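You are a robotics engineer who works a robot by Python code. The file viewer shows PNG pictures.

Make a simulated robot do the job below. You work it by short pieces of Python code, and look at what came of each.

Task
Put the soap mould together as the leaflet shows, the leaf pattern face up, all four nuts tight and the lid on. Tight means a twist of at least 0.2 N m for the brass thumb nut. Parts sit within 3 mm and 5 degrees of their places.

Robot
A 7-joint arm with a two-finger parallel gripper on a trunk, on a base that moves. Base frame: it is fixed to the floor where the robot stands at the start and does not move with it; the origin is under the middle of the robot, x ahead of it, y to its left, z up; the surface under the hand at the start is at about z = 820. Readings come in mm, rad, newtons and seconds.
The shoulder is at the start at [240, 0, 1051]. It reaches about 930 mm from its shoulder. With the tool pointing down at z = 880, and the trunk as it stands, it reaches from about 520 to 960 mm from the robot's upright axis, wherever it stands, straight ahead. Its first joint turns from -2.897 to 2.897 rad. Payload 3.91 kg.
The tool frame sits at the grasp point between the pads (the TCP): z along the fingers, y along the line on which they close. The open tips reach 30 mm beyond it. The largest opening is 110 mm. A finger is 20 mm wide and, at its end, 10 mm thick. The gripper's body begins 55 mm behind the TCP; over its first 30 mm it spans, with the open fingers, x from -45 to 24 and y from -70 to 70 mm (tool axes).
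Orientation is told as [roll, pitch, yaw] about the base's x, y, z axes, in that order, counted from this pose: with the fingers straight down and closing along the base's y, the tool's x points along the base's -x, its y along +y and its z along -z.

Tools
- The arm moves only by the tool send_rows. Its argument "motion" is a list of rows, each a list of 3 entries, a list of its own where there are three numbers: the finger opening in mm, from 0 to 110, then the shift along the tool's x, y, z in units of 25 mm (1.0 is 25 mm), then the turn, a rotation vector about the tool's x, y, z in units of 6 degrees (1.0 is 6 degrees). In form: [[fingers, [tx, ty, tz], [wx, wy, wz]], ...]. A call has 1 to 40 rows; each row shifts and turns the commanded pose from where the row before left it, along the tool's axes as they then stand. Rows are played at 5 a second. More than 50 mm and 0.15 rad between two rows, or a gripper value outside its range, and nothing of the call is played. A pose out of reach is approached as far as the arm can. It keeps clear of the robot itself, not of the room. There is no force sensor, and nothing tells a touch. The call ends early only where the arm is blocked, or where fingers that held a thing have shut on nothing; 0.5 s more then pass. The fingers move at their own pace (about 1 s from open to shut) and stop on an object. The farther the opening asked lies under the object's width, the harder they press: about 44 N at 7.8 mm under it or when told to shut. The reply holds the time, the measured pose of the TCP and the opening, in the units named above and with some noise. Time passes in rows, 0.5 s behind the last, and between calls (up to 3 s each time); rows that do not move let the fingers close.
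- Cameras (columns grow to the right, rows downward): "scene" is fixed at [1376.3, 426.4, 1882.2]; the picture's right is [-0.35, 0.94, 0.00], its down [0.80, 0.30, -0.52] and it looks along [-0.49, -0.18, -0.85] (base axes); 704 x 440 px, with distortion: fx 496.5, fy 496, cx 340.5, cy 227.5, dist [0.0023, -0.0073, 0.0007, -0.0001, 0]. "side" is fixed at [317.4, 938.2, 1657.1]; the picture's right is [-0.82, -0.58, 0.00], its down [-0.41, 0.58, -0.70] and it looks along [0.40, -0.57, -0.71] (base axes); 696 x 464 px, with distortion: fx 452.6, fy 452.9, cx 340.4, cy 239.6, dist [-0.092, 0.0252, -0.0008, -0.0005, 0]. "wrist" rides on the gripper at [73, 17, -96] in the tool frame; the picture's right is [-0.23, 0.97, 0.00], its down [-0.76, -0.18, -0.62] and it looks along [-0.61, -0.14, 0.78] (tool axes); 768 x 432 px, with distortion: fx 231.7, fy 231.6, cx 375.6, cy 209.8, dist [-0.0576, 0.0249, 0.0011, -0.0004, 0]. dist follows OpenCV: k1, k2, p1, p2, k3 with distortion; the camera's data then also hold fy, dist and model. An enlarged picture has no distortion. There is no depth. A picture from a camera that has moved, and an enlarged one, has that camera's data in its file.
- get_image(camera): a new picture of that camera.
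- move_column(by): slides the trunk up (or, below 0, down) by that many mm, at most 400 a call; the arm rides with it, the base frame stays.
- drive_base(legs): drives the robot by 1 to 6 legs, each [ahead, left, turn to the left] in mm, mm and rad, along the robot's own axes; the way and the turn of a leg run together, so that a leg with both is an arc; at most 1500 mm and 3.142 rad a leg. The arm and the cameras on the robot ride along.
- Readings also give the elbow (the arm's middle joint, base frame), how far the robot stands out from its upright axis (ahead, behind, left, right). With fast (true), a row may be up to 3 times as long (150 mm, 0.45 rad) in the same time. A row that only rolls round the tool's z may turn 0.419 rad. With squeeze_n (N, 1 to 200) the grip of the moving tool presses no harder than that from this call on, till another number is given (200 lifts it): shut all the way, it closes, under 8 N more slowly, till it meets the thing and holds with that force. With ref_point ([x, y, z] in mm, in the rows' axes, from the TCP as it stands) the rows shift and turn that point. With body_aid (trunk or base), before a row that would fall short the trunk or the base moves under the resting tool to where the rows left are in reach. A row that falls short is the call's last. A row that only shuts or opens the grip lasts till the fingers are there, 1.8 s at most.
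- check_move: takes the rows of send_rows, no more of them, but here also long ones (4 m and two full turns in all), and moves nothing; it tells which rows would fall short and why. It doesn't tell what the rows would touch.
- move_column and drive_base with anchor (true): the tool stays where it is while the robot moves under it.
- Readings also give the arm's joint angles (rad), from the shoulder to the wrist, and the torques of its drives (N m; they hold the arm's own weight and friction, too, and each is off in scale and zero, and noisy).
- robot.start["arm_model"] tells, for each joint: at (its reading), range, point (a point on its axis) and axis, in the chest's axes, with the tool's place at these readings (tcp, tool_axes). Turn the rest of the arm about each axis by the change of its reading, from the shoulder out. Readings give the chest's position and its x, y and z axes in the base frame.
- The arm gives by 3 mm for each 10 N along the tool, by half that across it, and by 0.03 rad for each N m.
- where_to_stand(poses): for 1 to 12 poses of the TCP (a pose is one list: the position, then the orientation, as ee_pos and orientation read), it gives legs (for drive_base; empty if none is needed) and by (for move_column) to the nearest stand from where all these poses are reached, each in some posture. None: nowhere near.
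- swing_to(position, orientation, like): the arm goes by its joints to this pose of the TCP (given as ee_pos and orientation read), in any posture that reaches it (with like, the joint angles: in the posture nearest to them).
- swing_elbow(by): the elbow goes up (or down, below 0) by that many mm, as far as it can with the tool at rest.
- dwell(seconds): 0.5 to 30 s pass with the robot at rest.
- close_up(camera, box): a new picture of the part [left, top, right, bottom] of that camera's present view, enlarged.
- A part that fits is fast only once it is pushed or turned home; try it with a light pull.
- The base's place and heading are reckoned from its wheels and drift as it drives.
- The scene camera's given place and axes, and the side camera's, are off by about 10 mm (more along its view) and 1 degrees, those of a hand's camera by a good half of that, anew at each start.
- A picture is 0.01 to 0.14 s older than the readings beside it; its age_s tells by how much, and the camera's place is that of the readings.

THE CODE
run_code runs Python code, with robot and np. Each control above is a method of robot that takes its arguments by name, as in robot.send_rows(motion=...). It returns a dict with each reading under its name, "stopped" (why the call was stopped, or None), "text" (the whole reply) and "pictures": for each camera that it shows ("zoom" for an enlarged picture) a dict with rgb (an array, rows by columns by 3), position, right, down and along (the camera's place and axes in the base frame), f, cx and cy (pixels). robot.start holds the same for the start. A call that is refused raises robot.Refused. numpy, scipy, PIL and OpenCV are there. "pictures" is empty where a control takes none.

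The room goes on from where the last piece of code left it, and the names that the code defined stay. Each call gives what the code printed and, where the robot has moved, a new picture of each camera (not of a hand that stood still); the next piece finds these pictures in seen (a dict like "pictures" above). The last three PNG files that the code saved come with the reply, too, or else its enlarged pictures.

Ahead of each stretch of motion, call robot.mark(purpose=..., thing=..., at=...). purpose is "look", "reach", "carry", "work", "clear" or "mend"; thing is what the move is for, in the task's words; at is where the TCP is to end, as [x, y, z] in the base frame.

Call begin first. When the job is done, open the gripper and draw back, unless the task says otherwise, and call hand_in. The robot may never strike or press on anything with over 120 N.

Request:
begin()

```text
The code runs in /workdir/runs/start0.
t: 0.0
ee_pos: [555.9, 12.1, 1150.6]
orientation: [-0.001, 0.001, 0.001]
gripper_width: 109.8
joint angles: [1.114, 1.941, -0.883, 2.037, 2.255, -1.946, 1.192]
joint torques: [0.34, 10.99, 5.86, -3.03, -0.13, -0.2, -0.26]
elbow: [409.3, -281.3, 1200.2]
trunk travel left (down, up): [-566.0, 116.0]
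robot x, y, heading: [-1.3, -0.9, -0.002]
stands out: [602.0, 340.0, 340.0, 347.0]
chest position: [139.5, -0.1, 1050.7]
chest axes: [[1.0, 0.0, 0.0], [0.0, 1.0, 0.0], [0.0, 0.0, 1.0]]
at 0 s; pictures: scene, wrist, side
```

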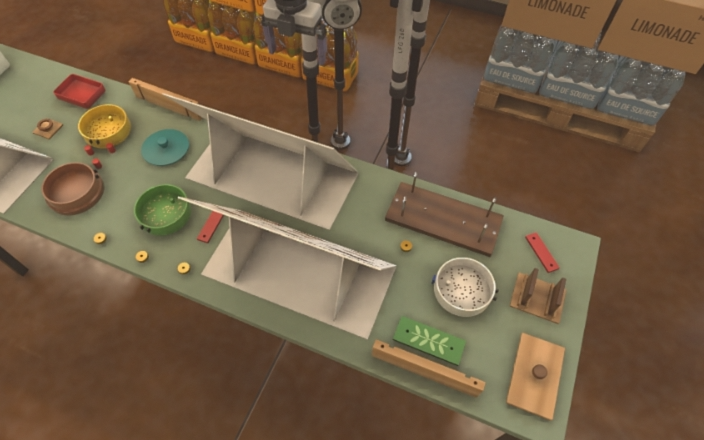

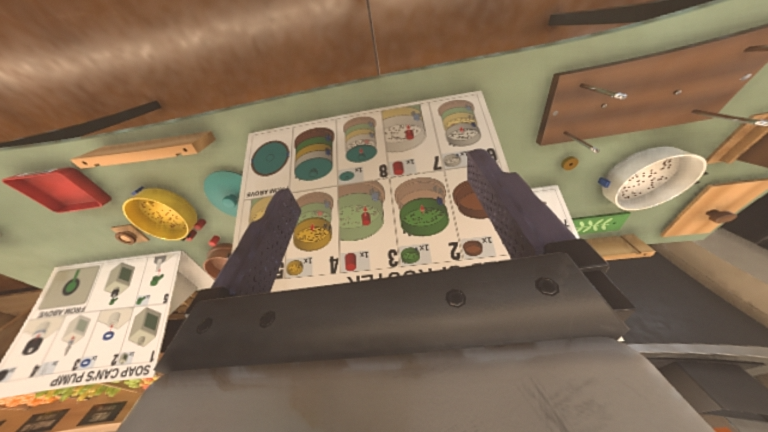

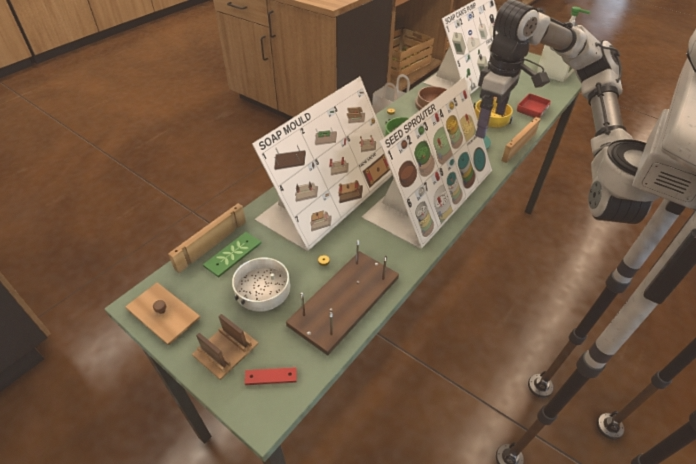

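```python
from PIL import Image
import cv2
print(robot.start.keys())
print(robot.start["arm_model"])
def zoom(cam, box, name):
    r = robot.close_up(camera=cam, box=box)
    p = r["pictures"]["zoom"]
    Image.fromarray(p["rgb"]).save(name)
    return p
p=zoom("side",[245,70,405,250],"leaf.png")
print(p['rgb'].shape, {k:v for k,v in p.items() if k!='rgb'})
for k,v in robot.start["pictures"].items(): print(k,{a:b for a,b in v.items() if a!='rgb'})
```

```text
dict_keys(['stopped', 'text', 't', 'ee_pos', 'orientation', 'gripper_width', 'joint angles', 'joint torques', 'elbow', 'trunk travel left (down, up)', 'robot x, y, heading', 'stands out', 'chest position', 'chest axes', 'pictures', 'arm_model'])
{'at': [1.11317, 1.94028, -0.88349, 2.03697, 2.25514, -1.94534, 1.19206], 'range': [[-2.86234, 2.86234], [-1.15192, 2.16421], [-2.56563, 2.56563], [0.03491, 2.56563], [-2.86234, 2.86234], [-2.00713, 2.00713], [-3.00197, 3.00197]], 'point': [[100.0, 0.0, 100.0], [100.0, 0.0, 0.0], [144.5, -90.4, 39.0], [269.2, -281.9, 150.9], [331.2, -200.0, 213.8], [415.3, 11.7, 303.5], [415.4, 11.7, 233.5]], 'axis': [[0.0, 0.0, -1.0], [-0.8971, -0.4418, 0.0], [0.412, -0.8366, 0.3611], [-0.6925, -0.0299, 0.7208], [0.3438, 0.8647, 0.3663], [0.9292, -0.3696, 0.0004], [0.0005, 0.0003, -1.0]], 'slides': [False, False, False, False, False, False, False], 'tcp': [415.4, 11.8, 98.5], 'tool_axes': [[-1.0, -0.0001, -0.0005], [-0.0001, 1.0, 0.0003], [0.0005, 0.0003, -1.0]]}
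(460, 696, 3) {'position': array([ 317.4,  938.2, 1657.1]), 'right': array([-0.8175, -0.5759,  0.    ]), 'down': array([-0.4103,  0.5824, -0.7017]), 'along': array([ 0.4041, -0.5737, -0.7125]), 'f': 1139.8, 'cx': 387.3, 'cy': 433.4, 'age_s': 0.035}
scene {'position': array([1376.3,  426.4, 1882.2]), 'right': array([-0.3484,  0.9373,  0.    ]), 'down': array([ 0.7993,  0.2971, -0.5224]), 'along': array([-0.4896, -0.182 , -0.8527]), 'f': 496.5, 'cx': 340.5, 'cy': 227.5, 'fy': 496.0, 'dist': array([ 0.0023, -0.0073,  0.0007, -0.0001,  0.    ]), 'model': 'radial', 'age_s': 0.045}
wrist {'position': array([ 482.1,   29.3, 1245. ]), 'right': array([2.264e-01, 9.741e-01, 7.000e-04]), 'down': array([ 0.7607, -0.1773,  0.6244]), 'along': array([ 0.6083, -0.1408, -0.7811]), 'f': 231.7, 'cx': 375.6, 'cy': 209.8, 'fy': 231.6, 'dist': array([-0.0576,  0.0249,  0.0011, -0.0004,  0.    ]), 'model': 'radial', 'age_s': 0.036}
side {'position': array([ 317.4,  938.2, 1657.1]), 'right': array([-0.8175, -0.5759,  0.    ]), 'down': array([-0.4103,  0.5824, -0.7017]), 'along': array([ 0.4041, -0.5737, -0.7125]), 'f': 452.6, 'cx': 340.4, 'cy': 239.6, 'fy': 452.9, 'dist': array([-0.092 ,  0.0252, -0.0008, -0.0005,  0.    ]), 'model': 'radial', 'age_s': 0.035}
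at 0 s; pictures: leaf.png
```

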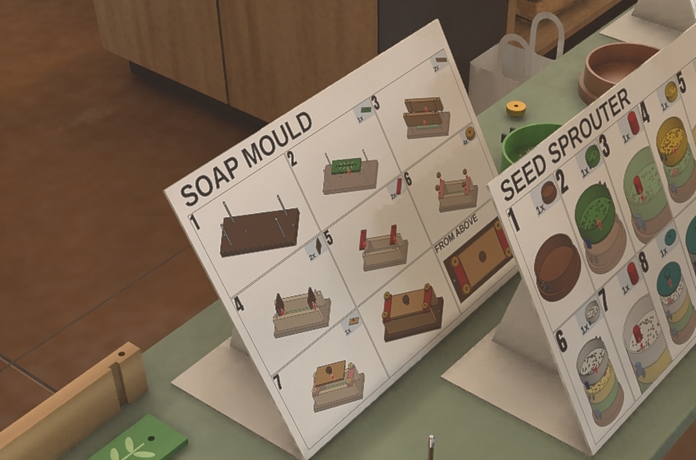

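```python
p1=zoom("side",[255,120,345,180],"a.png")
p2=zoom("side",[315,85,405,145],"b.png")
p3=zoom("side",[275,170,365,240],"c.png")
print(p1['f'],p2['f'],p3['f'])
```

```text
3416.0 3386.2 2960.8
at 0 s; pictures: a.png, b.png, c.png
```

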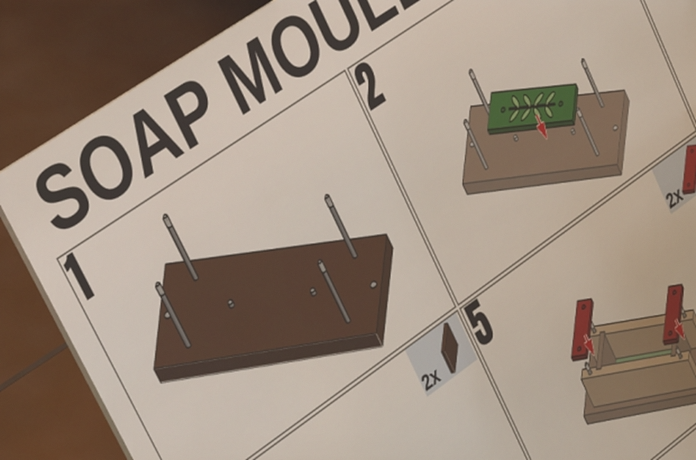

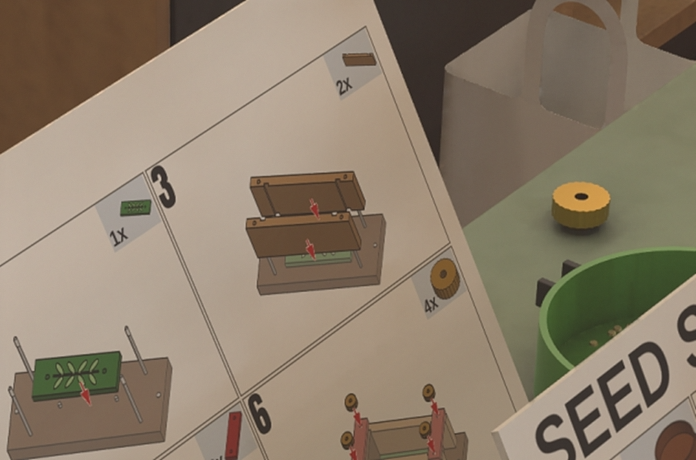

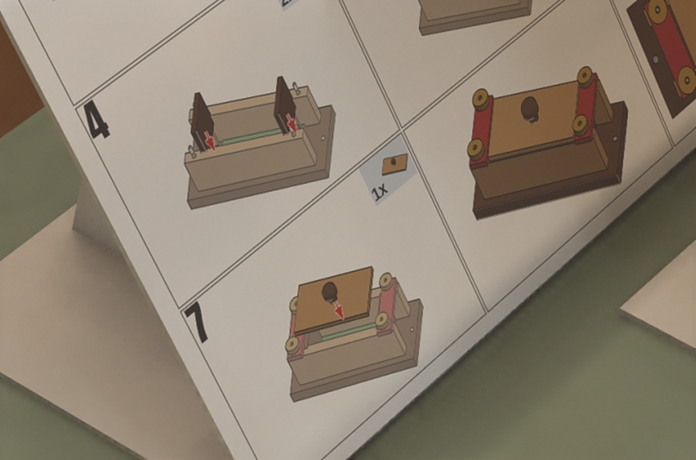

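```python
p1=zoom("side",[315,130,405,200],"a.png")
p2=zoom("side",[270,225,420,360],"b.png")
p3=zoom("side",[110,190,310,400],"c.png")
print(p1['f'],p2['f'],p3['f'])
```

```text
2945.9 1527.9 960.1
at 0 s; pictures: a.png, b.png, c.png
```

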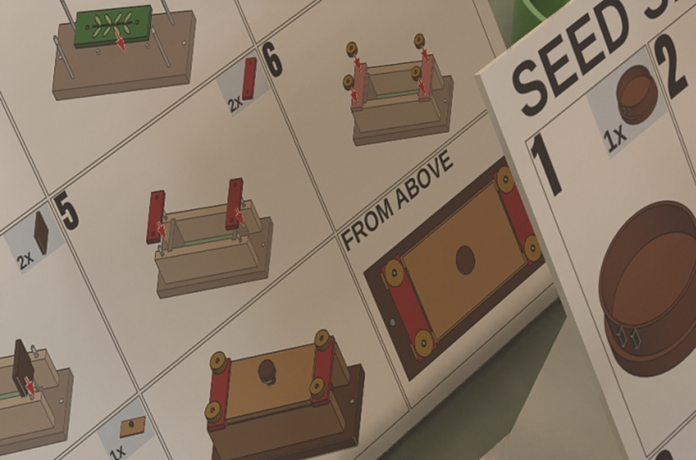

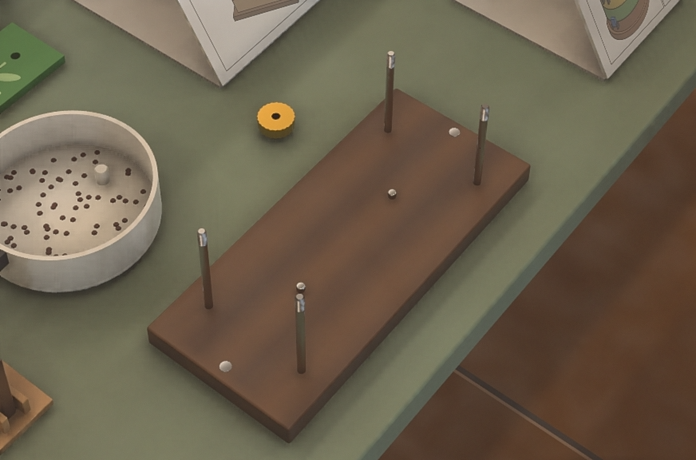

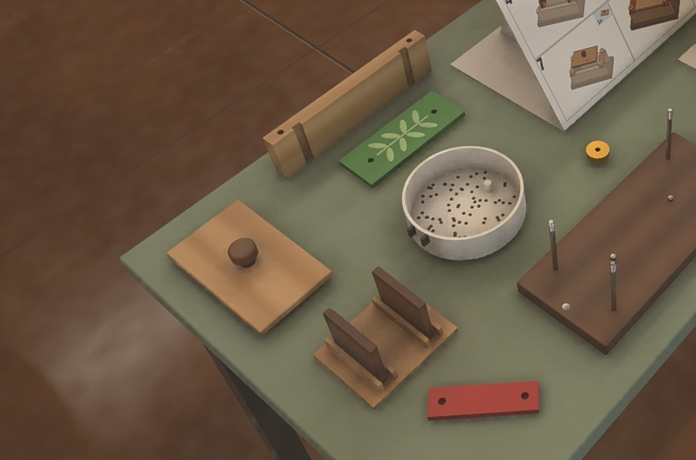

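```python
p1=zoom("scene",[370,160,530,270],"a.png")
p2=zoom("scene",[360,260,600,430],"b.png")
p3=zoom("scene",[20,60,260,290],"c.png")
print(p1['f'],p2['f'],p3['f'])
```

```text
1990.6 1289.0 950.7
at 0 s; pictures: a.png, b.png, c.png
```

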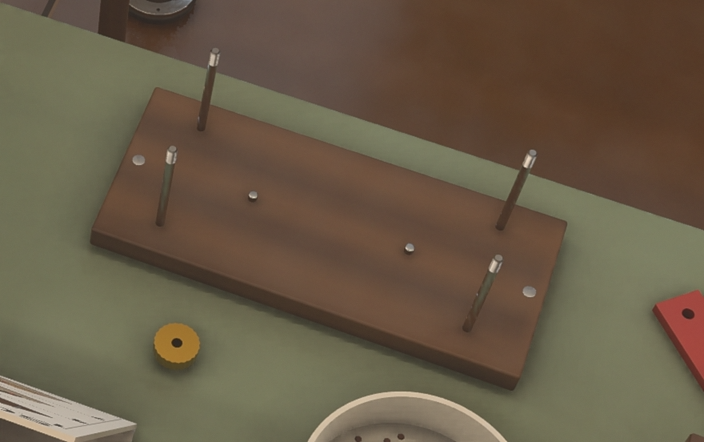

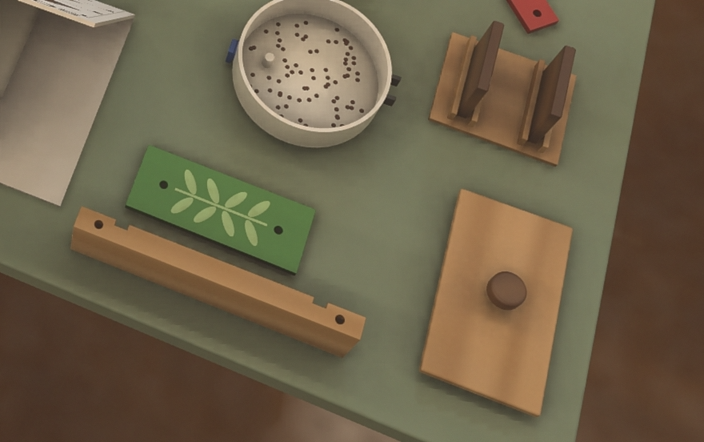

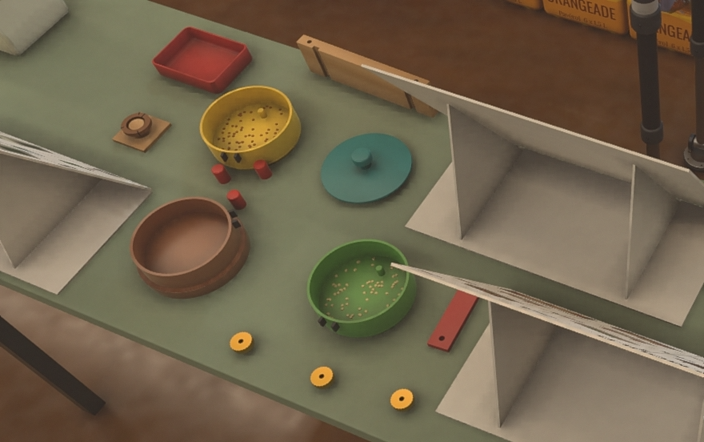

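```python
import pickle
from scipy.spatial.transform import Rotation as Rot
np.set_printoptions(precision=2,suppress=True,linewidth=160)
def ray(p,u,v):
    f=p['f']; fy=p.get('fy',f)
    if 'dist' in p and p['dist'] is not None:
        K=np.array([[f,0,p['cx']],[0,fy,p['cy']],[0,0,1.]])
        x,y=cv2.undistortPointsIter(np.array([[[u,v]]],float),K,np.array(p['dist'],float),None,None,(3,100,1e-9))[0,0]
    else:
        x=(u-p['cx'])/f; y=(v-p['cy'])/fy
    d=x*np.array(p['right'])+y*np.array(p['down'])+np.array(p['along'])
    return np.array(p['position'],float), d/np.linalg.norm(d)
def onz(p,u,v,z):
    o,d=ray(p,u,v); return o+d*(z-o[2])/d[2]
def tri(*rays):
    A=np.zeros((3,3));b=np.zeros(3)
    for o,d in rays:
        M=np.eye(3)-np.outer(d,d);A+=M;b+=M@o
    X=np.linalg.solve(A,b)
    return X,[float(np.linalg.norm(np.cross(X-o,d))) for o,d in rays]
def proj(p,X):
    X=np.atleast_2d(X)-p['position']
    c=np.stack([X@p['right'],X@p['down'],X@p['along']],1)
    x=c[:,0]/c[:,2];y=c[:,1]/c[:,2]
    if 'dist' in p and p['dist'] is not None:
        k1,k2,p1,p2,k3=p['dist'];r2=x*x+y*y;s=1+k1*r2+k2*r2*r2+k3*r2**3
        x,y=x*s+2*p1*x*y+p2*(r2+2*x*x), y*s+p1*(r2+2*y*y)+2*p2*x*y
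    return np.stack([x*p['f']+p['cx'],y*p.get('fy',p['f'])+p['cy']],1)
scA,scB,scC=p1,p2,p3
sdA=zoom("side",[270,225,420,360],"x.png"); sdB=zoom("side",[110,190,310,400],"x.png")
pairs={'rodtop near -y':((215,50),(486,107)),'rodtop far -y':((172,148),(391,53)),'rodtop near +y':((532,152),(300,296)),'rodtop far +y':((498,257),(202,231)),
'rodbot near -y':((201,129),(478,183)),'rodbot far -y':((161,223),(388,130)),'rodbot near +y':((501,228),(301,371)),'rodbot far +y':((468,329),(209,306)),
'peg -y':((253,195),(392,192)),'peg +y':((409,247),(301,286)),'screw-y':((138,160),(454,132)),'screw+y':((529,291),(225,366)),'nut':((177,342),(276,116)),
'c1':((156,88),(530,166)),'c2':((567,223),(290,430)),'c3':((517,377),(148,329)),'c4':((92,231),(397,89))}
for k,(a,b) in pairs.items(): print(k,*tri(ray(scA,*a),ray(sdA,*b)))
pairs={'mat h-y':((163,184),(433,111)),'mat h+y':((278,230),(370,160)),'wall h-y':((98,224),(409,40)),'wall h+y':((340,319),(281,132)),'knob':((507,289),(243,249)),'bar':((537,13),(442,401)),
'lid1':((461,189),(331,271)),'lid2':((572,228),(262,330)),'lid3':((541,410),(167,254)),'lid4':((421,368),(237,200))}
for k,(a,b) in pairs.items(): print(k,*tri(ray(scB,*a),ray(sdB,*b)))
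for k,a,z in [('n1',(241,341),835),('n2',(321,376),835),('n3',(402,398),835),('bar',(441,338),826),('wall',(309,41),875)]: print(k,onz(scC,*a,z))
q1=zoom("side",[470,80,570,180],"a.png")
q2=zoom("scene",[120,65,220,130],"b.png")
q3=zoom("scene",[150,195,250,285],"c.png")
```

```text
rodtop near -y [619.02 338.68 929.55] [0.7256215372523651, 0.7256215372523803]
rodtop far -y [696.37 334.12 929.31] [1.607846006450276, 1.6078460064503692]
rodtop near +y [629.12 530.65 933.59] [2.1711359734425573, 2.171135973442713]
rodtop far +y [705.46 526.25 931.95] [3.0496868538196944, 3.049686853819622]
rodbot near -y [619.97 339.26 851.61] [2.2517267272863024, 2.251726727286362]
rodbot far -y [696.84 335.34 851.86] [2.887987399617886, 2.887987399617995]
rodbot near +y [630.07 531.82 855.44] [3.203433457714494, 3.2034334577144628]
rodbot far +y [706.47 527.15 854.46] [4.253131621785569, 4.253131621785584]
peg -y [661.13 383.61 857.27] [2.41559453376032, 2.415594533760437]
peg +y [665.61 482.2  858.54] [2.8248241463951924, 2.824824146395268]
screw-y [657.5  309.2  852.06] [1.7739559685211501, 1.7739559685210429]
screw+y [669.69 556.42 856.67] [3.379592954499273, 3.3795929544992327]
nut [771.64 367.65 847.68] [3.5119668635496484, 3.511966863549622]
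c1 [598.7  303.79 850.44] [1.2974340634323178, 1.2974340634322516]
c2 [611.89 568.69 855.19] [3.690201852026231, 3.6902018520261954]
c3 [727.7  561.43 852.65] [3.921516990301655, 3.921516990301734]
c4 [715.   296.63 848.7 ] [3.1730326204196766, 3.1730326204195523]
mat h-y [972.68 428.13 840.98] [5.319365667350201, 5.319365667350258]
mat h+y [977.46 527.06 841.43] [6.414724053316528, 6.4147240533164895]
wall h-y [1040.48  388.56  889.71] [5.936533320351028, 5.936533320351094]
wall h+y [1047.07  580.95  891.73] [7.764090581793041, 7.764090581793222]
knob [972.2  700.94 871.09] [8.311756336119018, 8.311756336119075]
bar [704.62 697.94 848.14] [5.4580257797042195, 5.458025779704311]
lid1 [893.83 659.89 850.07] [6.871616152223362, 6.871616152223591]
lid2 [896.11 747.5  852.62] [9.082265134665306, 9.082265134665631]
lid3 [1047.91  743.95  851.22] [8.781882023863014, 8.781882023863034]
lid4 [1048.19  654.74  848.58] [7.644729607501866, 7.644729607502011]
n1 [1007.2  -338.85  835.  ]
n2 [1015.37 -215.6   835.  ]
n3 [1007.15 -105.4   835.  ]
bar [ 910.38 -106.35  826.  ]
wall [ 537.86 -521.85  875.  ]
at 0 s; pictures: a.png, b.png, c.png
```

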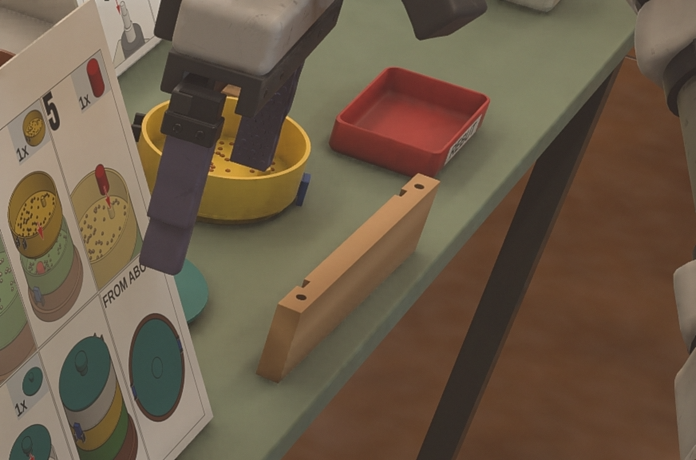

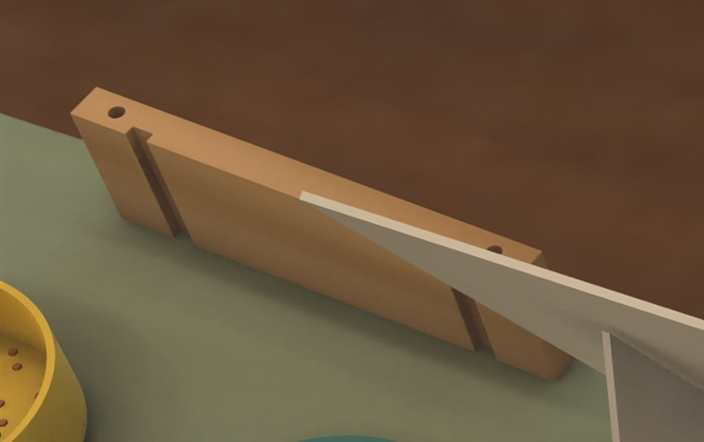

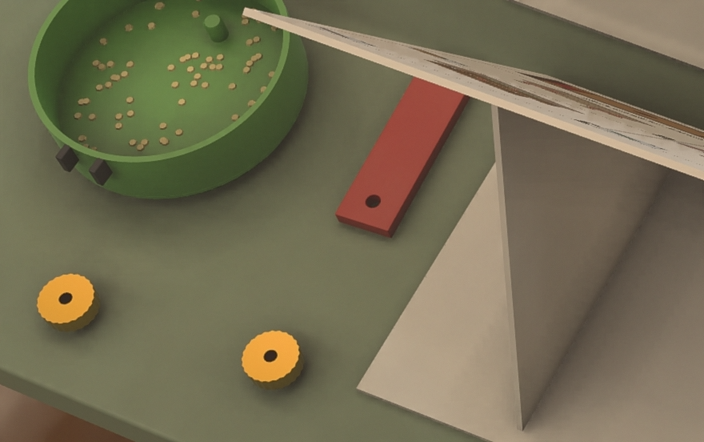

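```python
r=robot.get_image(camera="wrist"); print(r['text']); print(r.keys())
for i in range(6):
    r=robot.get_image(camera="wrist"); p=r['pictures']['wrist']; print(r.get('ee_pos'),r.get('orientation'),p['position'],np.round(p['along'],4).tolist(),np.round(p['right'],4).tolist())
a=zoom("scene",[240,0,440,180],"a.png")
b=zoom("side",[455,20,545,150],"b.png")
w0a=zoom("wrist",[520,20,768,190],"c.png")
```

```text
taken
dict_keys(['stopped', 'text', 'taken', 'pictures'])
None None [ 482.1   29.3 1245. ] [0.6083, -0.1408, -0.7811] [0.2264, 0.9741, 0.0007]
None None [ 482.1   29.3 1245. ] [0.6083, -0.1408, -0.7811] [0.2264, 0.9741, 0.0007]
None None [ 482.1   29.3 1245. ] [0.6083, -0.1408, -0.7811] [0.2264, 0.9741, 0.0007]
None None [ 482.1   29.3 1245. ] [0.6083, -0.1408, -0.7811] [0.2264, 0.9741, 0.0007]
None None [ 482.1   29.3 1245. ] [0.6083, -0.1408, -0.7811] [0.2264, 0.9741, 0.0007]
None None [ 482.1   29.3 1245. ] [0.6083, -0.1408, -0.7811] [0.2264, 0.9741, 0.0007]
at 0 s; pictures: a.png, b.png, c.png
```

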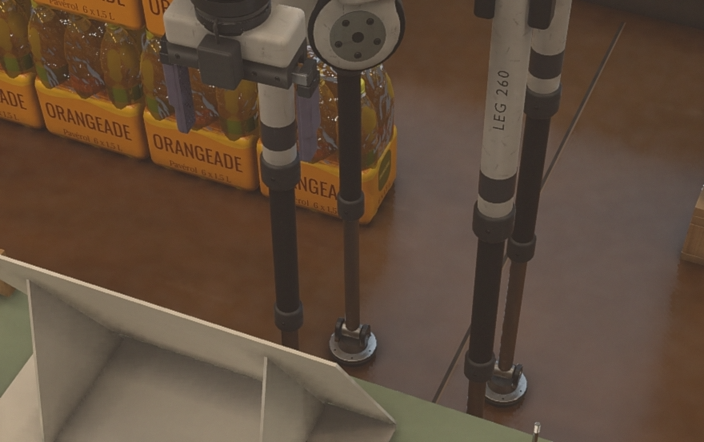

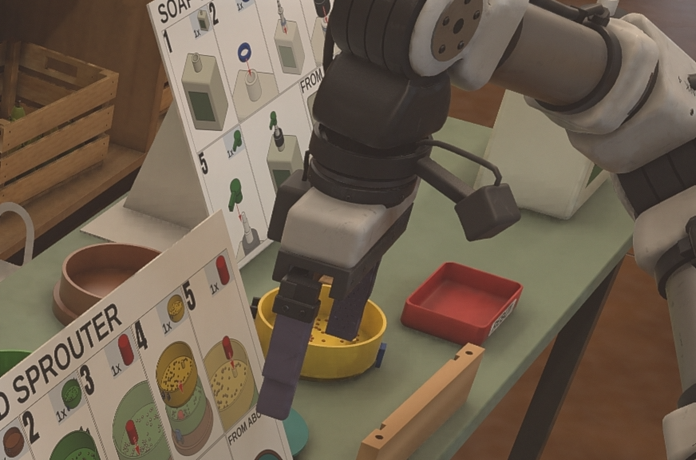

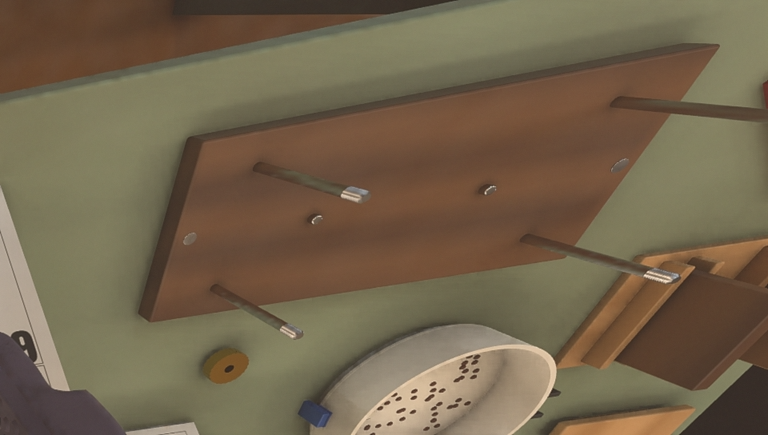

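```python
w0b=zoom("wrist",[0,110,250,270],"a.png")
w0c=zoom("wrist",[200,80,560,300],"b.png")
sdC=zoom("side",[340,60,530,260],"c.png")
print({k:v for k,v in w0a.items() if k!='rgb'})
print({k:v for k,v in w0b.items() if k!='rgb'})
print({k:v for k,v in w0c.items() if k!='rgb'})
```

```text
{'position': array([ 482.1,   29.3, 1245. ]), 'right': array([0.23, 0.97, 0.  ]), 'down': array([ 0.76, -0.18,  0.62]), 'along': array([ 0.61, -0.14, -0.78]), 'f': 569.0, 'cx': -266.7, 'cy': 484.2, 'age_s': 0.036}
{'position': array([ 482.1,   29.3, 1245. ]), 'right': array([0.23, 0.97, 0.  ]), 'down': array([ 0.76, -0.18,  0.62]), 'along': array([ 0.61, -0.14, -0.78]), 'f': 610.0, 'cx': 1038.0, 'cy': 272.4, 'age_s': 0.036}
{'position': array([ 482.1,   29.3, 1245. ]), 'right': array([0.23, 0.97, 0.  ]), 'down': array([ 0.76, -0.18,  0.62]), 'along': array([ 0.61, -0.14, -0.78]), 'f': 442.8, 'cx': 374.7, 'cy': 257.6, 'age_s': 0.036}
at 0 s; pictures: a.png, b.png, c.png
```

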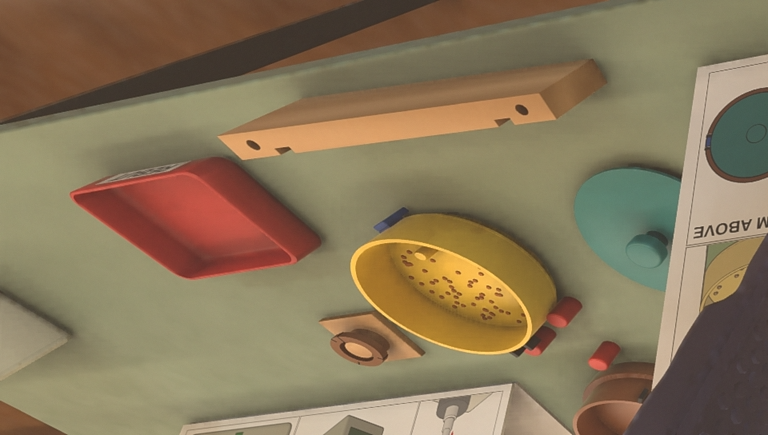

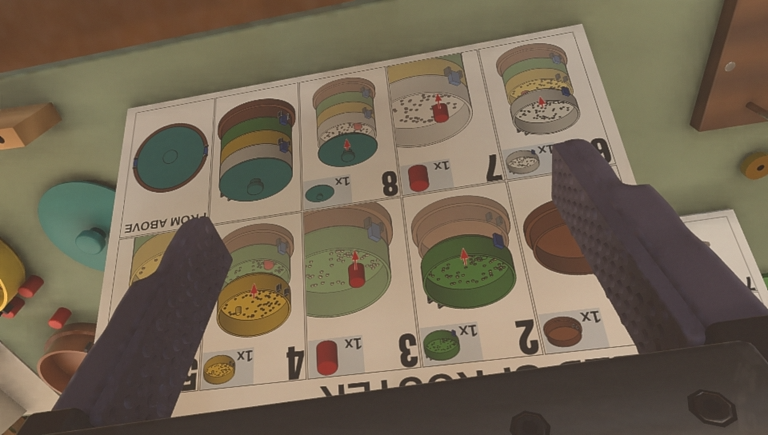

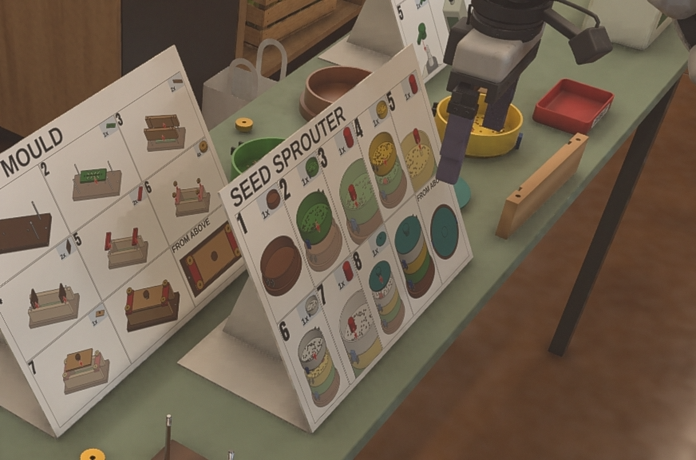

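```python
scD=zoom("scene",[140,80,420,345],"a.png")
sdD=zoom("side",[245,70,405,250],"b.png")
sdE=zoom("side",[170,300,310,395],"c.png")
```

```text
at 0 s; pictures: a.png, b.png, c.png
```

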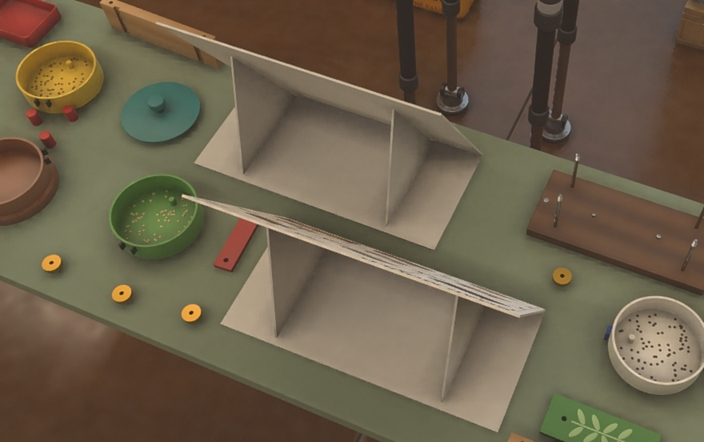

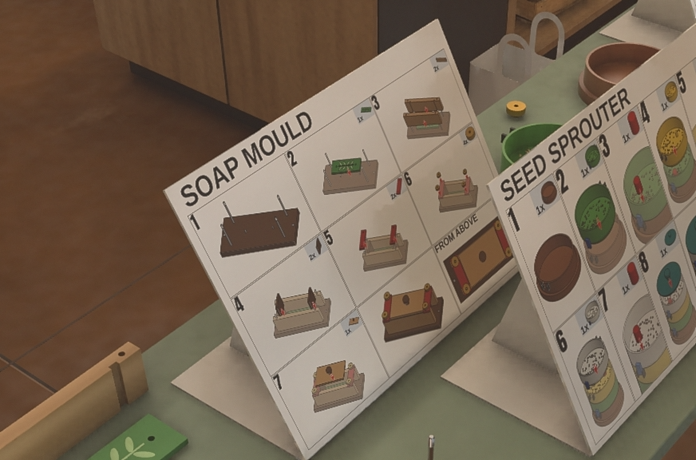

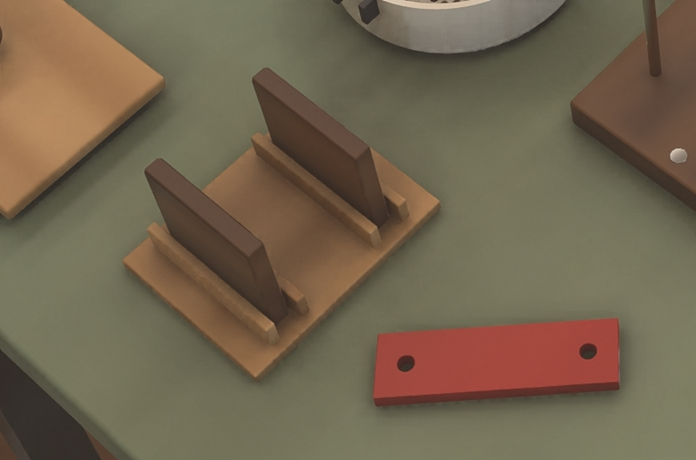

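```python
from scipy.optimize import least_squares
def camR(p):
    M=np.stack([p['right'],p['down'],p['along']],1); U,S,Vt=np.linalg.svd(M); return U@Vt
def kind(p):
    if np.allclose(p['position'],[1376.3,426.4,1882.2],atol=.2): return 'scene'
    if np.allclose(p['position'],[317.4,938.2,1657.1],atol=.2): return 'side'
    return 'wrist'
OBS=[]
def ob(name,p,u,v,s=1.0):
    p.setdefault('stand',0)
    OBS.append(dict(n=name,k=kind(p),o=np.array(p['position'],float),R=camR(p),xy=np.array([(u-p['cx'])/p['f'],(v-p['cy'])/p['f']]),s=s/p['f'],st=p['stand'],pid=tuple(np.round(p['position'],1))))
def obs(p,d,s=1.0):
    for k,(u,v) in d.items(): ob(k,p,u,v,s)
obs(scA,dict(tNm=(215,51),tFm=(172,148),tNp=(532,152),tFp=(498,257),pm=(253,195),pp=(409,247),sm=(138.5,160),sp=(529,291.5),n0=(177,342.5),c1=(156,88),c2=(567,223),c3=(517,377),c4=(92,231)))
obs(sdA,dict(tNm=(486,107),tFm=(391,53),tNp=(300,296),tFp=(202,231),pm=(392,192),pp=(301,286),sm=(454,132),sp=(225,366),n0=(276,116),c1=(530,166),c2=(290,430),c3=(148,329),c4=(397,89)))
obs(w0a,dict(tNm=(365,197),tFm=(299,334),tFp=(675,278),pm=(318,219),pp=(490,190),sm=(190,239),sp=(620,165),n0=(229,368.5),c1=(202,141),c2=(719,45),c4=(152,321)),1.3)
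obs(scB,dict(mhm=(163.5,184.5),mhp=(278,230),Am=(98.5,224),Ap=(340,319),b1a=(537,13),l1=(461,189),l2=(572,228),l3=(541,410),l4=(421,368)))
obs(sdB,dict(mhm=(433.5,111.5),mhp=(370.5,160),Am=(409,40),Ap=(281,132),l1=(331,271),l2=(262,330),l3=(167,254),l4=(237,200)))
obs(sdE,dict(b1a=(406,363),b1b=(588,351)))
obs(scA,dict(b1b=(688,313.5)))
obs(q1,dict(Bm=(420,186),Bp=(301,297))); obs(q2,dict(Bm=(116.5,112),Bp=(494,251))); obs(w0b,dict(Bm=(253,145),Bp=(521,110)))
obs(scD,dict(L1tm=(182,196),L1tp=(519,317),L1bp=(544,311),L1kp=(499,430),L2tm=(157,23),L2tp=(441,114),L2bp=(481,155),L2kp=(434,249),n3=(51.5,262.5)),1.5)
obs(sdC,dict(L1tm=(174,45),L1bp=(58,436),L2tm=(411,45),L2tp=(219,188),L2bp=(314,431),L2kp=(178,362),L2bm=(473,258),n3=(244,121.5)),1.5)
obs(sdD,dict(L1tp=(165,190),L1kp=(171,382)),1.5)
obs(w0c,dict(L2bp=(582,24),L2bm=(128,108),L1bp=(732,209)),1.5)
obs(q3,dict(n2=(65.5,298),n1=(270.5,356),b2a=(373,201)))
SAMEZ=[(['tNm','tFm','tNp','tFp'],.1),(['pm','pp'],.1),(['sm','sp'],.1),(['c1','c2','c3','c4'],.3),(['mhm','mhp'],.1),(['Am','Ap','Bm','Bp'],.1),(['b1a','b1b','b2a','b2b'],.1),(['n0','n1','n2','n3'],.1),(['l1','l2','l3','l4'],.5),(['L1bp','L1kp','L2bp','L2kp','L2bm'],1)]
CAL=dict(scene=np.zeros(6),side=np.zeros(6),wrist=np.zeros(6)); PTS={}; ST={0:np.zeros(3)}; PN={}
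EXTRA=[]
def Rz(a): return Rot.from_rotvec([0,0,a]).as_matrix()
def rv(v): return cv2.Rodrigues(np.asarray(v,float))[0]
def campose(k,o,R,st,pn,cal,STs):
    c=cal[k]; o=o+R@c[:3]; R=R@rv(c[3:]/1000)
    if k=='wrist':
        if pn is not None: o=o+pn[:3]; R=rv(pn[3:]/1000)@R
        s=STs[st]; Q=rv([0,0,s[2]/1000]); o=Q@o+[s[0],s[1],0]; R=Q@R
    return o,R
def fix(p,usepn=True):
    q=dict(p); o,R=campose(kind(p),np.array(p['position'],float),camR(p),p.get('stand',0),PN.get(tuple(np.round(p['position'],1))) if usepn else None,CAL,ST)
    q['position']=o;q['right'],q['down'],q['along']=R.T; return q
PNS=np.array([.5,.5,.5,1.,1.,1.])
def BA(ref=0,verbose=True):
    names=sorted({o['n'] for o in OBS}); pids=sorted({o['pid'] for o in OBS if o['k']=='wrist'}); sts=sorted({o['st'] for o in OBS}|{ref})
    for s in sts: ST.setdefault(s,np.zeros(3))
    for n in names:
        if n not in PTS:
            rs=[]
            for o in OBS:
                if o['n']==n:
                    oo,R=campose(o['k'],o['o'],o['R'],o['st'],None,CAL,ST); d=R@np.r_[o['xy'],1]; rs.append((oo,d/np.linalg.norm(d)))
            PTS[n]=tri(*rs)[0] if len({tuple(r[0]) for r in rs})>1 else rs[0][0]+rs[0][1]*(835-rs[0][0][2])/rs[0][1][2]
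    x0=np.concatenate([CAL['scene'],CAL['side'],CAL['wrist']]+[ST[s] for s in sts]+[PN.get(p,np.zeros(6)) for p in pids]+[PTS[n] for n in names])
    def un(x):
        cal=dict(scene=x[:6],side=x[6:12],wrist=x[12:18]);i=18
        st={s:x[i+3*j:i+3*j+3] for j,s in enumerate(sts)};i+=3*len(sts)
        pn={p:x[i+6*j:i+6*j+6] for j,p in enumerate(pids)};i+=6*len(pids)
        return cal,st,pn,{n:x[i+3*j:i+3*j+3] for j,n in enumerate(names)}
    groups={}
    for o in OBS: groups.setdefault((o['k'],o['pid'],o['st'] if o['k']=='wrist' else ref),[]).append(o)
    order=[o for g in groups.values() for o in g]
    G={k:(np.array([o['xy'] for o in g]),np.array([o['s'] for o in g])[:,None]) for k,g in groups.items()}
    def res(x):
        cal,st,pn,P=un(x);r=[]
        for key,g in groups.items():
            oo,R=campose(key[0],g[0]['o'],g[0]['R'],key[2],pn.get(key[1]),cal,st)
            c=(np.array([P[o['n']] for o in g])-oo)@R
            r.append(((c[:,:2]/c[:,2:]-G[key][0])/G[key][1]).ravel())
        r+= [cal['scene']/[8,8,14,14,14,14],cal['side']/[8,8,14,14,14,14],cal['wrist']/[4,4,6,8,8,8]]
        for s in sts: r.append(st[s]/(.01 if s==ref else np.array([20,20,20.])))
        for p in pids: r.append(pn[p]/PNS)
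        for ns,s in SAMEZ:
            z=np.array([P[n][2] for n in ns if n in P]); 
            if len(z)>1: r.append((z-z.mean())/s)
        for f in EXTRA: r.append(np.atleast_1d(f(P,cal)))
        return np.concatenate(r)
    sol=least_squares(res,x0,loss='soft_l1',f_scale=2,x_scale='jac')
    cal,st,pn,P=un(sol.x); CAL.update(cal);ST.update(st);PN.update(pn);PTS.update(P)
    r=sol.fun[:2*len(order)].reshape(-1,2)
    if verbose:
        print('rms',np.sqrt((r**2).mean()),'\n',CAL,ST)
        for o,e in zip(order,r):
            if np.abs(e).max()>2.5: print('big',o['n'],o['k'],o['pid'],e)
    return sol
BA()
for k,v in PTS.items(): print(k,v)
```

```text
rms 0.4202379599040429 
 {'scene': array([ 1.38,  2.85,  7.62, -2.07, -9.96,  9.39]), 'side': array([-0.63, -6.4 , -9.13, -7.37, -3.16, -4.74]), 'wrist': array([ -0.19,  -0.87,   0.38, -10.94,  -5.12,  -2.94])} {0: array([-0., -0., -0.])}
Am [1048.61  384.1   881.86]
Ap [1056.05  577.34  881.86]
Bm [ 548.27 -520.76  881.86]
Bp [ 567.22 -328.27  881.87]
L1bp [835.2  352.28 826.72]
L1kp [1023.86  347.43  826.82]
L1tm [ 969.23  -70.28 1085.17]
L1tp [ 984.96  347.04 1084.56]
L2bm [ 580.8  -238.27  826.67]
L2bp [603.14 178.17 827.08]
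L2kp [793.43 169.15 826.6 ]
L2tm [ 731.18 -245.76 1083.97]
L2tp [ 753.77  171.22 1089.21]
b1a [711.33 693.67 829.85]
b1b [651.7  644.23 829.85]
b2a [ 917.09 -111.66  829.85]
c1 [603.59 295.32 837.91]
c2 [617.29 562.47 838.07]
c3 [734.62 555.62 837.92]
c4 [721.22 289.7  838.01]
l1 [902.32 656.   836.57]
l2 [904.84 745.07 836.76]
l3 [1057.02  741.84  836.81]
l4 [1057.13  651.36  836.63]
mhm [980.6  422.93 829.76]
mhp [985.8  522.2  829.76]
n0 [778.74 360.67 835.88]
n1 [1012.96 -113.58  835.88]
n2 [1019.18 -223.57  835.88]
n3 [1010.96 -348.24  835.88]
pm [666.84 376.27 844.29]
pp [671.8  475.31 844.28]
sm [663.17 301.5  840.3 ]
sp [675.9 550.2 840.3]
tFm [702.75 327.01 919.01]
tFp [712.68 520.02 919.  ]
tNm [625.4  331.13 918.99]
tNp [635.3  524.02 919.01]
at 0 s; pictures: none, as the robot has not moved
```

```python
a=zoom("side",[470,0,696,240],"a.png"); b=zoom("side",[470,220,696,464],"b.png")
S=fix(robot.start['pictures']['side']); C=fix(robot.start['pictures']['scene'])
for uv in [(541,385),(611,425),(510,458)]: print('foot',onz(S,*uv,10))
for uv in [(0,45),(600,237),(565,438),(0,220)]: print('table',onz(C,*uv,824))
print('leg',onz(S,531,212,0))
r=robot.check_move(motion=[[110,[-8,8,0],[0,0,0]],[110,[-8,8,4],[0,0,5]]]); print(r)
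r=robot.where_to_stand(poses=[[983,472,855,0,0,-1.57],[1052,480,880,0,0,-1.57],[558,-425,880,0,0,-1.57],[670,425,870,0,0,-1.57],[800,720,880,0,0,0]]); print(r)
```

```text
foot [ 132.19 -178.96   10.  ]
foot [-150.12 -170.63   10.  ]
foot [128.84 159.87  10.  ]
table [  499.47 -1088.66   824.  ]
table [590.27 795.24 824.  ]
table [1082.66  772.99  824.  ]
table [1048.25 -626.03  824.  ]
leg [  516.35 -1168.98     0.  ]
{'stopped': None, 'text': 'would fall short: row 2 (row 2: the arm is stretched; short by 167.0 mm and 0.297 rad; no clear posture reaches the last pose from here; it does with the base 141.0 mm ahead and 141.0 to the left; with body_aid the robot looks for a place from which the rows are in reach)', 'would fall short': 'row 2 (row 2: the arm is stretched; short by 167.0 mm and 0.297 rad; no clear posture reaches the last pose from here; it does with the base 141.0 mm ahead and 141.0 to the left; with body_aid the robot looks for a place from which the rows are in reach)', 'pictures': {}}
{'stopped': None, 'text': 'legs: [[375.0, 150.0, 0.0]]\nby: -100.0', 'legs': [[375.0, 150.0, 0.0]], 'by': -100.0, 'pictures': {}}
at 0 s; pictures: scene, wrist, side, a.png, b.png
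```

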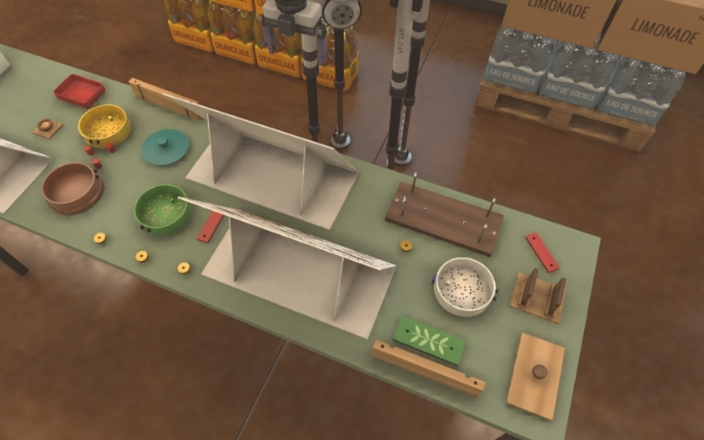

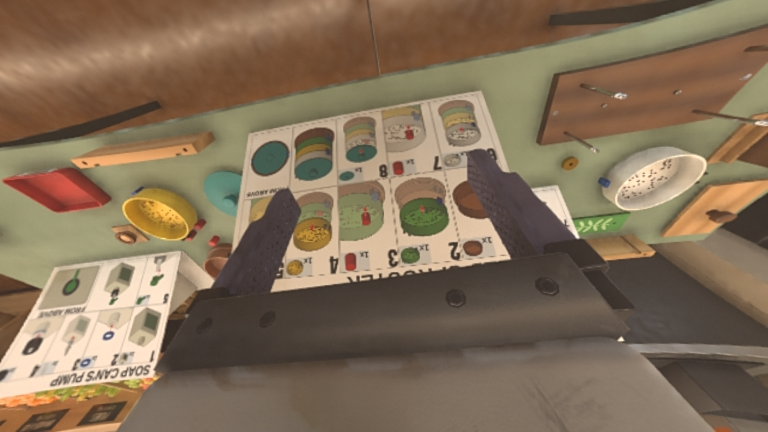

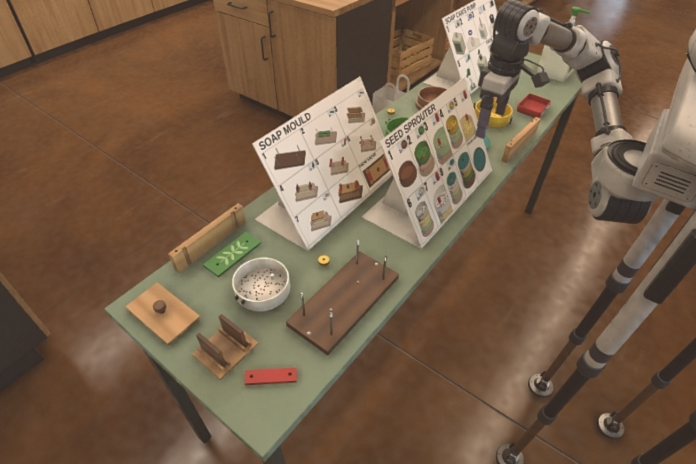

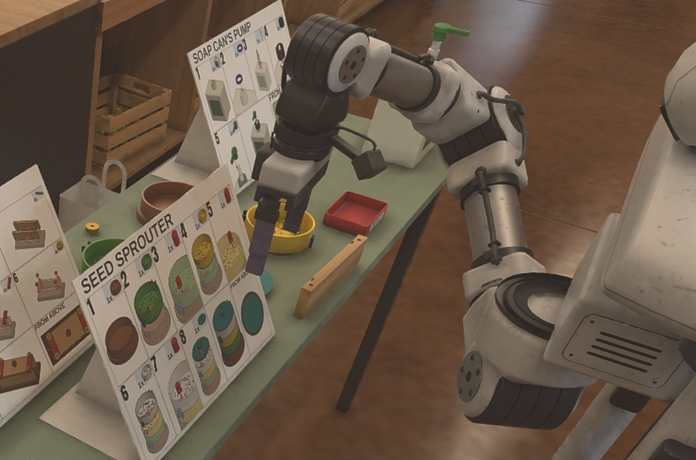

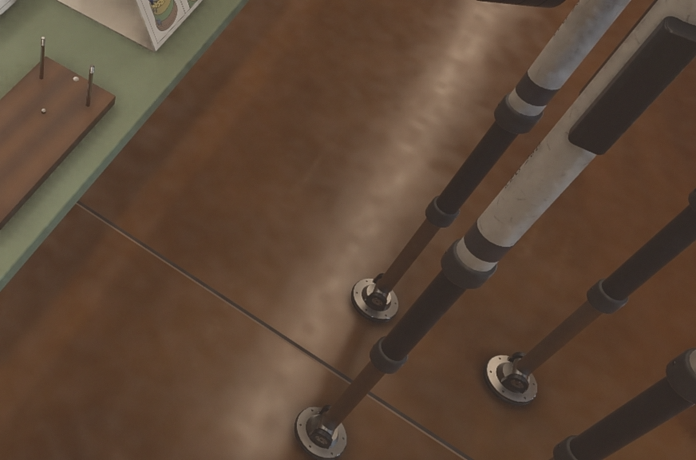

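```python
from scipy.spatial.transform import Slerp
AM=robot.start['arm_model']; R0=np.diag([-1.,1,-1]); D=np.deg2rad
def RPY(r,p,y): return Rot.from_euler('xyz',[r,p,y]).as_matrix()@R0
def YAW(deg): return RPY(0,0,D(deg))
def rpy(R): return Rot.from_matrix(R@R0).as_euler('xyz')
def fk(q,chest):
    R=np.eye(3);t=np.zeros(3);pts=[];ax=[]
    for i in range(7):
        a=np.array(AM['axis'][i]);a/=np.linalg.norm(a);p=np.array(AM['point'][i])
        pts.append(R@p+t+chest);ax.append(R@a)
        Q=rv(a*(q[i]-AM['at'][i])); t=R@(p-Q@p)+t; R=R@Q
    return R@np.array(AM['tcp'])+t+chest, R@np.array(AM['tool_axes']).T, np.array(pts),np.array(ax)
def jac(q,chest):
    p,R,pts,ax=fk(q,chest); return np.vstack([np.cross(ax,p-pts).T/1000,ax.T])
LIM=np.array(AM['range'])
def iktrack(q,chest,P,R,it=30):
    q=np.array(q,float)
    for _ in range(it):
        p,Rc,_,_=fk(q,chest); e=np.r_[(P-p)/1000,Rot.from_matrix(R@Rc.T).as_rotvec()]
        if np.abs(e).max()<1e-4: break
        J=jac(q,chest); q=np.clip(q+J.T@np.linalg.solve(J@J.T+1e-4*np.eye(6),e),LIM[:,0],LIM[:,1])
    return q,np.abs(e).max()
LOG=[]; LAST=robot.start
CMD=dict(p=np.array(robot.start['ee_pos']),R=RPY(*robot.start['orientation']),g=110.)
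STAND=0
def show(r):
    global LAST
    LAST=r; LOG.append((dict(CMD),{k:v for k,v in r.items() if k!='pictures'}))
    print('t',r['t'],'stopped',r['stopped'],'ee',r['ee_pos'],'ori',np.rad2deg(r['orientation']),'g',r['gripper_width'],'| cmd',CMD['p'],np.rad2deg(rpy(CMD['R'])))
    print('  q',r['joint angles'],'tau',r['joint torques'],'elbow',r['elbow'],'chest',r['chest position'])
    return r
def sync(r):
    CMD['p']=np.array(r['ee_pos'],float);CMD['R']=RPY(*r['orientation'])
def plan(wps,v=42,w=0.13,acc=14,blend=60,start=None):
    """wps: (pos,R,g); returns sampled poses along a corner-blended path"""
    s0=start or (CMD['p'],CMD['R'],CMD['g']); W=[s0]
    for p,R,g in wps: W.append((np.array(p,float) if p is not None else W[-1][0],R if R is not None else W[-1][1],g if g is not None else W[-1][2]))
    E=np.unwrap(np.array([rpy(x[1]) for x in W]),axis=0)
    X=np.array([np.r_[x[0],e*v/w,x[2]*1e-3] for x,e in zip(W,E)])
    pts=[X[0]]
    for i in range(1,len(X)-1):
        a,b,c=X[i-1:i+2];la=np.linalg.norm(b-a);lc=np.linalg.norm(c-b); bl=blend[i-1] if hasattr(blend,'__len__') else blend
        d=min(bl,la/2,lc/2);A=b+(a-b)*d/la;Cc=b+(c-b)*d/lc
        for t in np.linspace(0,1,15): pts.append((1-t)**2*A+2*t*(1-t)*b+t*t*Cc)
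    pts.append(X[-1]);pts=np.array(pts);dd=np.diff(pts,axis=0)
    s=np.r_[0,np.cumsum(np.maximum(np.linalg.norm(dd[:,:3],axis=1),np.linalg.norm(dd[:,3:6],axis=1))+1e-9)]
    n=1
    while True:
        st=np.array([min(v,acc*(i+.6),acc*(n-i-.4)) for i in range(n)])
        if st.sum()>=s[-1]: break
        n+=1
    ss=np.cumsum(st)*s[-1]/st.sum()
    Y=np.stack([np.interp(ss,s,pts[:,j]) for j in range(7)],1)
    return [(y[:3],RPY(*(y[3:6]*w/v)),float(np.clip(round(y[6]*1e3,2),0,110))) for y in Y]
def torows(poses):
    p,R=CMD['p'],CMD['R'];rows=[]
    for P,Q,g in poses:
        rows.append([float(g),(R.T@(P-p)/25).tolist(),(Rot.from_matrix(R.T@Q).as_rotvec()/D(6)).tolist()]);p,R=P,Q
    return rows
def play(poses,**kw):
    for i in range(0,len(poses),40):
        ch=poses[i:i+40]; r=robot.send_rows(motion=torows(ch),**kw)
        CMD['p'],CMD['R'],CMD['g']=ch[-1]; show(r)
        if r['stopped']: print(r['text']); break
    return r
def go(wps,kw={},**k): return play(plan(wps,**k),**kw)
def grip(g,n=1,**kw): return play([(CMD['p'],CMD['R'],g)]*n,**kw)
def chk(poses): return robot.check_move(motion=torows(poses[:40]))['text']
def zoom(cam, box, name=None):
    r = robot.close_up(camera=cam, box=[float(b) for b in box]); p = r["pictures"]["zoom"]; p['stand']=STAND
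    if name: Image.fromarray(p["rgb"]).save(name)
    return p
def img(cam):
    p=robot.get_image(camera=cam)['pictures'][cam]; p['stand']=STAND; return p
def enh(p,name,gam=0.6): Image.fromarray((255*(p['rgb']/255.)**gam).astype(np.uint8)).save(name)
f0L=zoom("wrist",[210,175,338,247]); enh(f0L,'a.png')
f0R=zoom("wrist",[430,140,558,212]); enh(f0R,'b.png')
f0S=zoom("side",[440,75,556,152]); enh(f0S,'c.png')
```

```text
at 0 s; pictures: a.png, b.png, c.png
```

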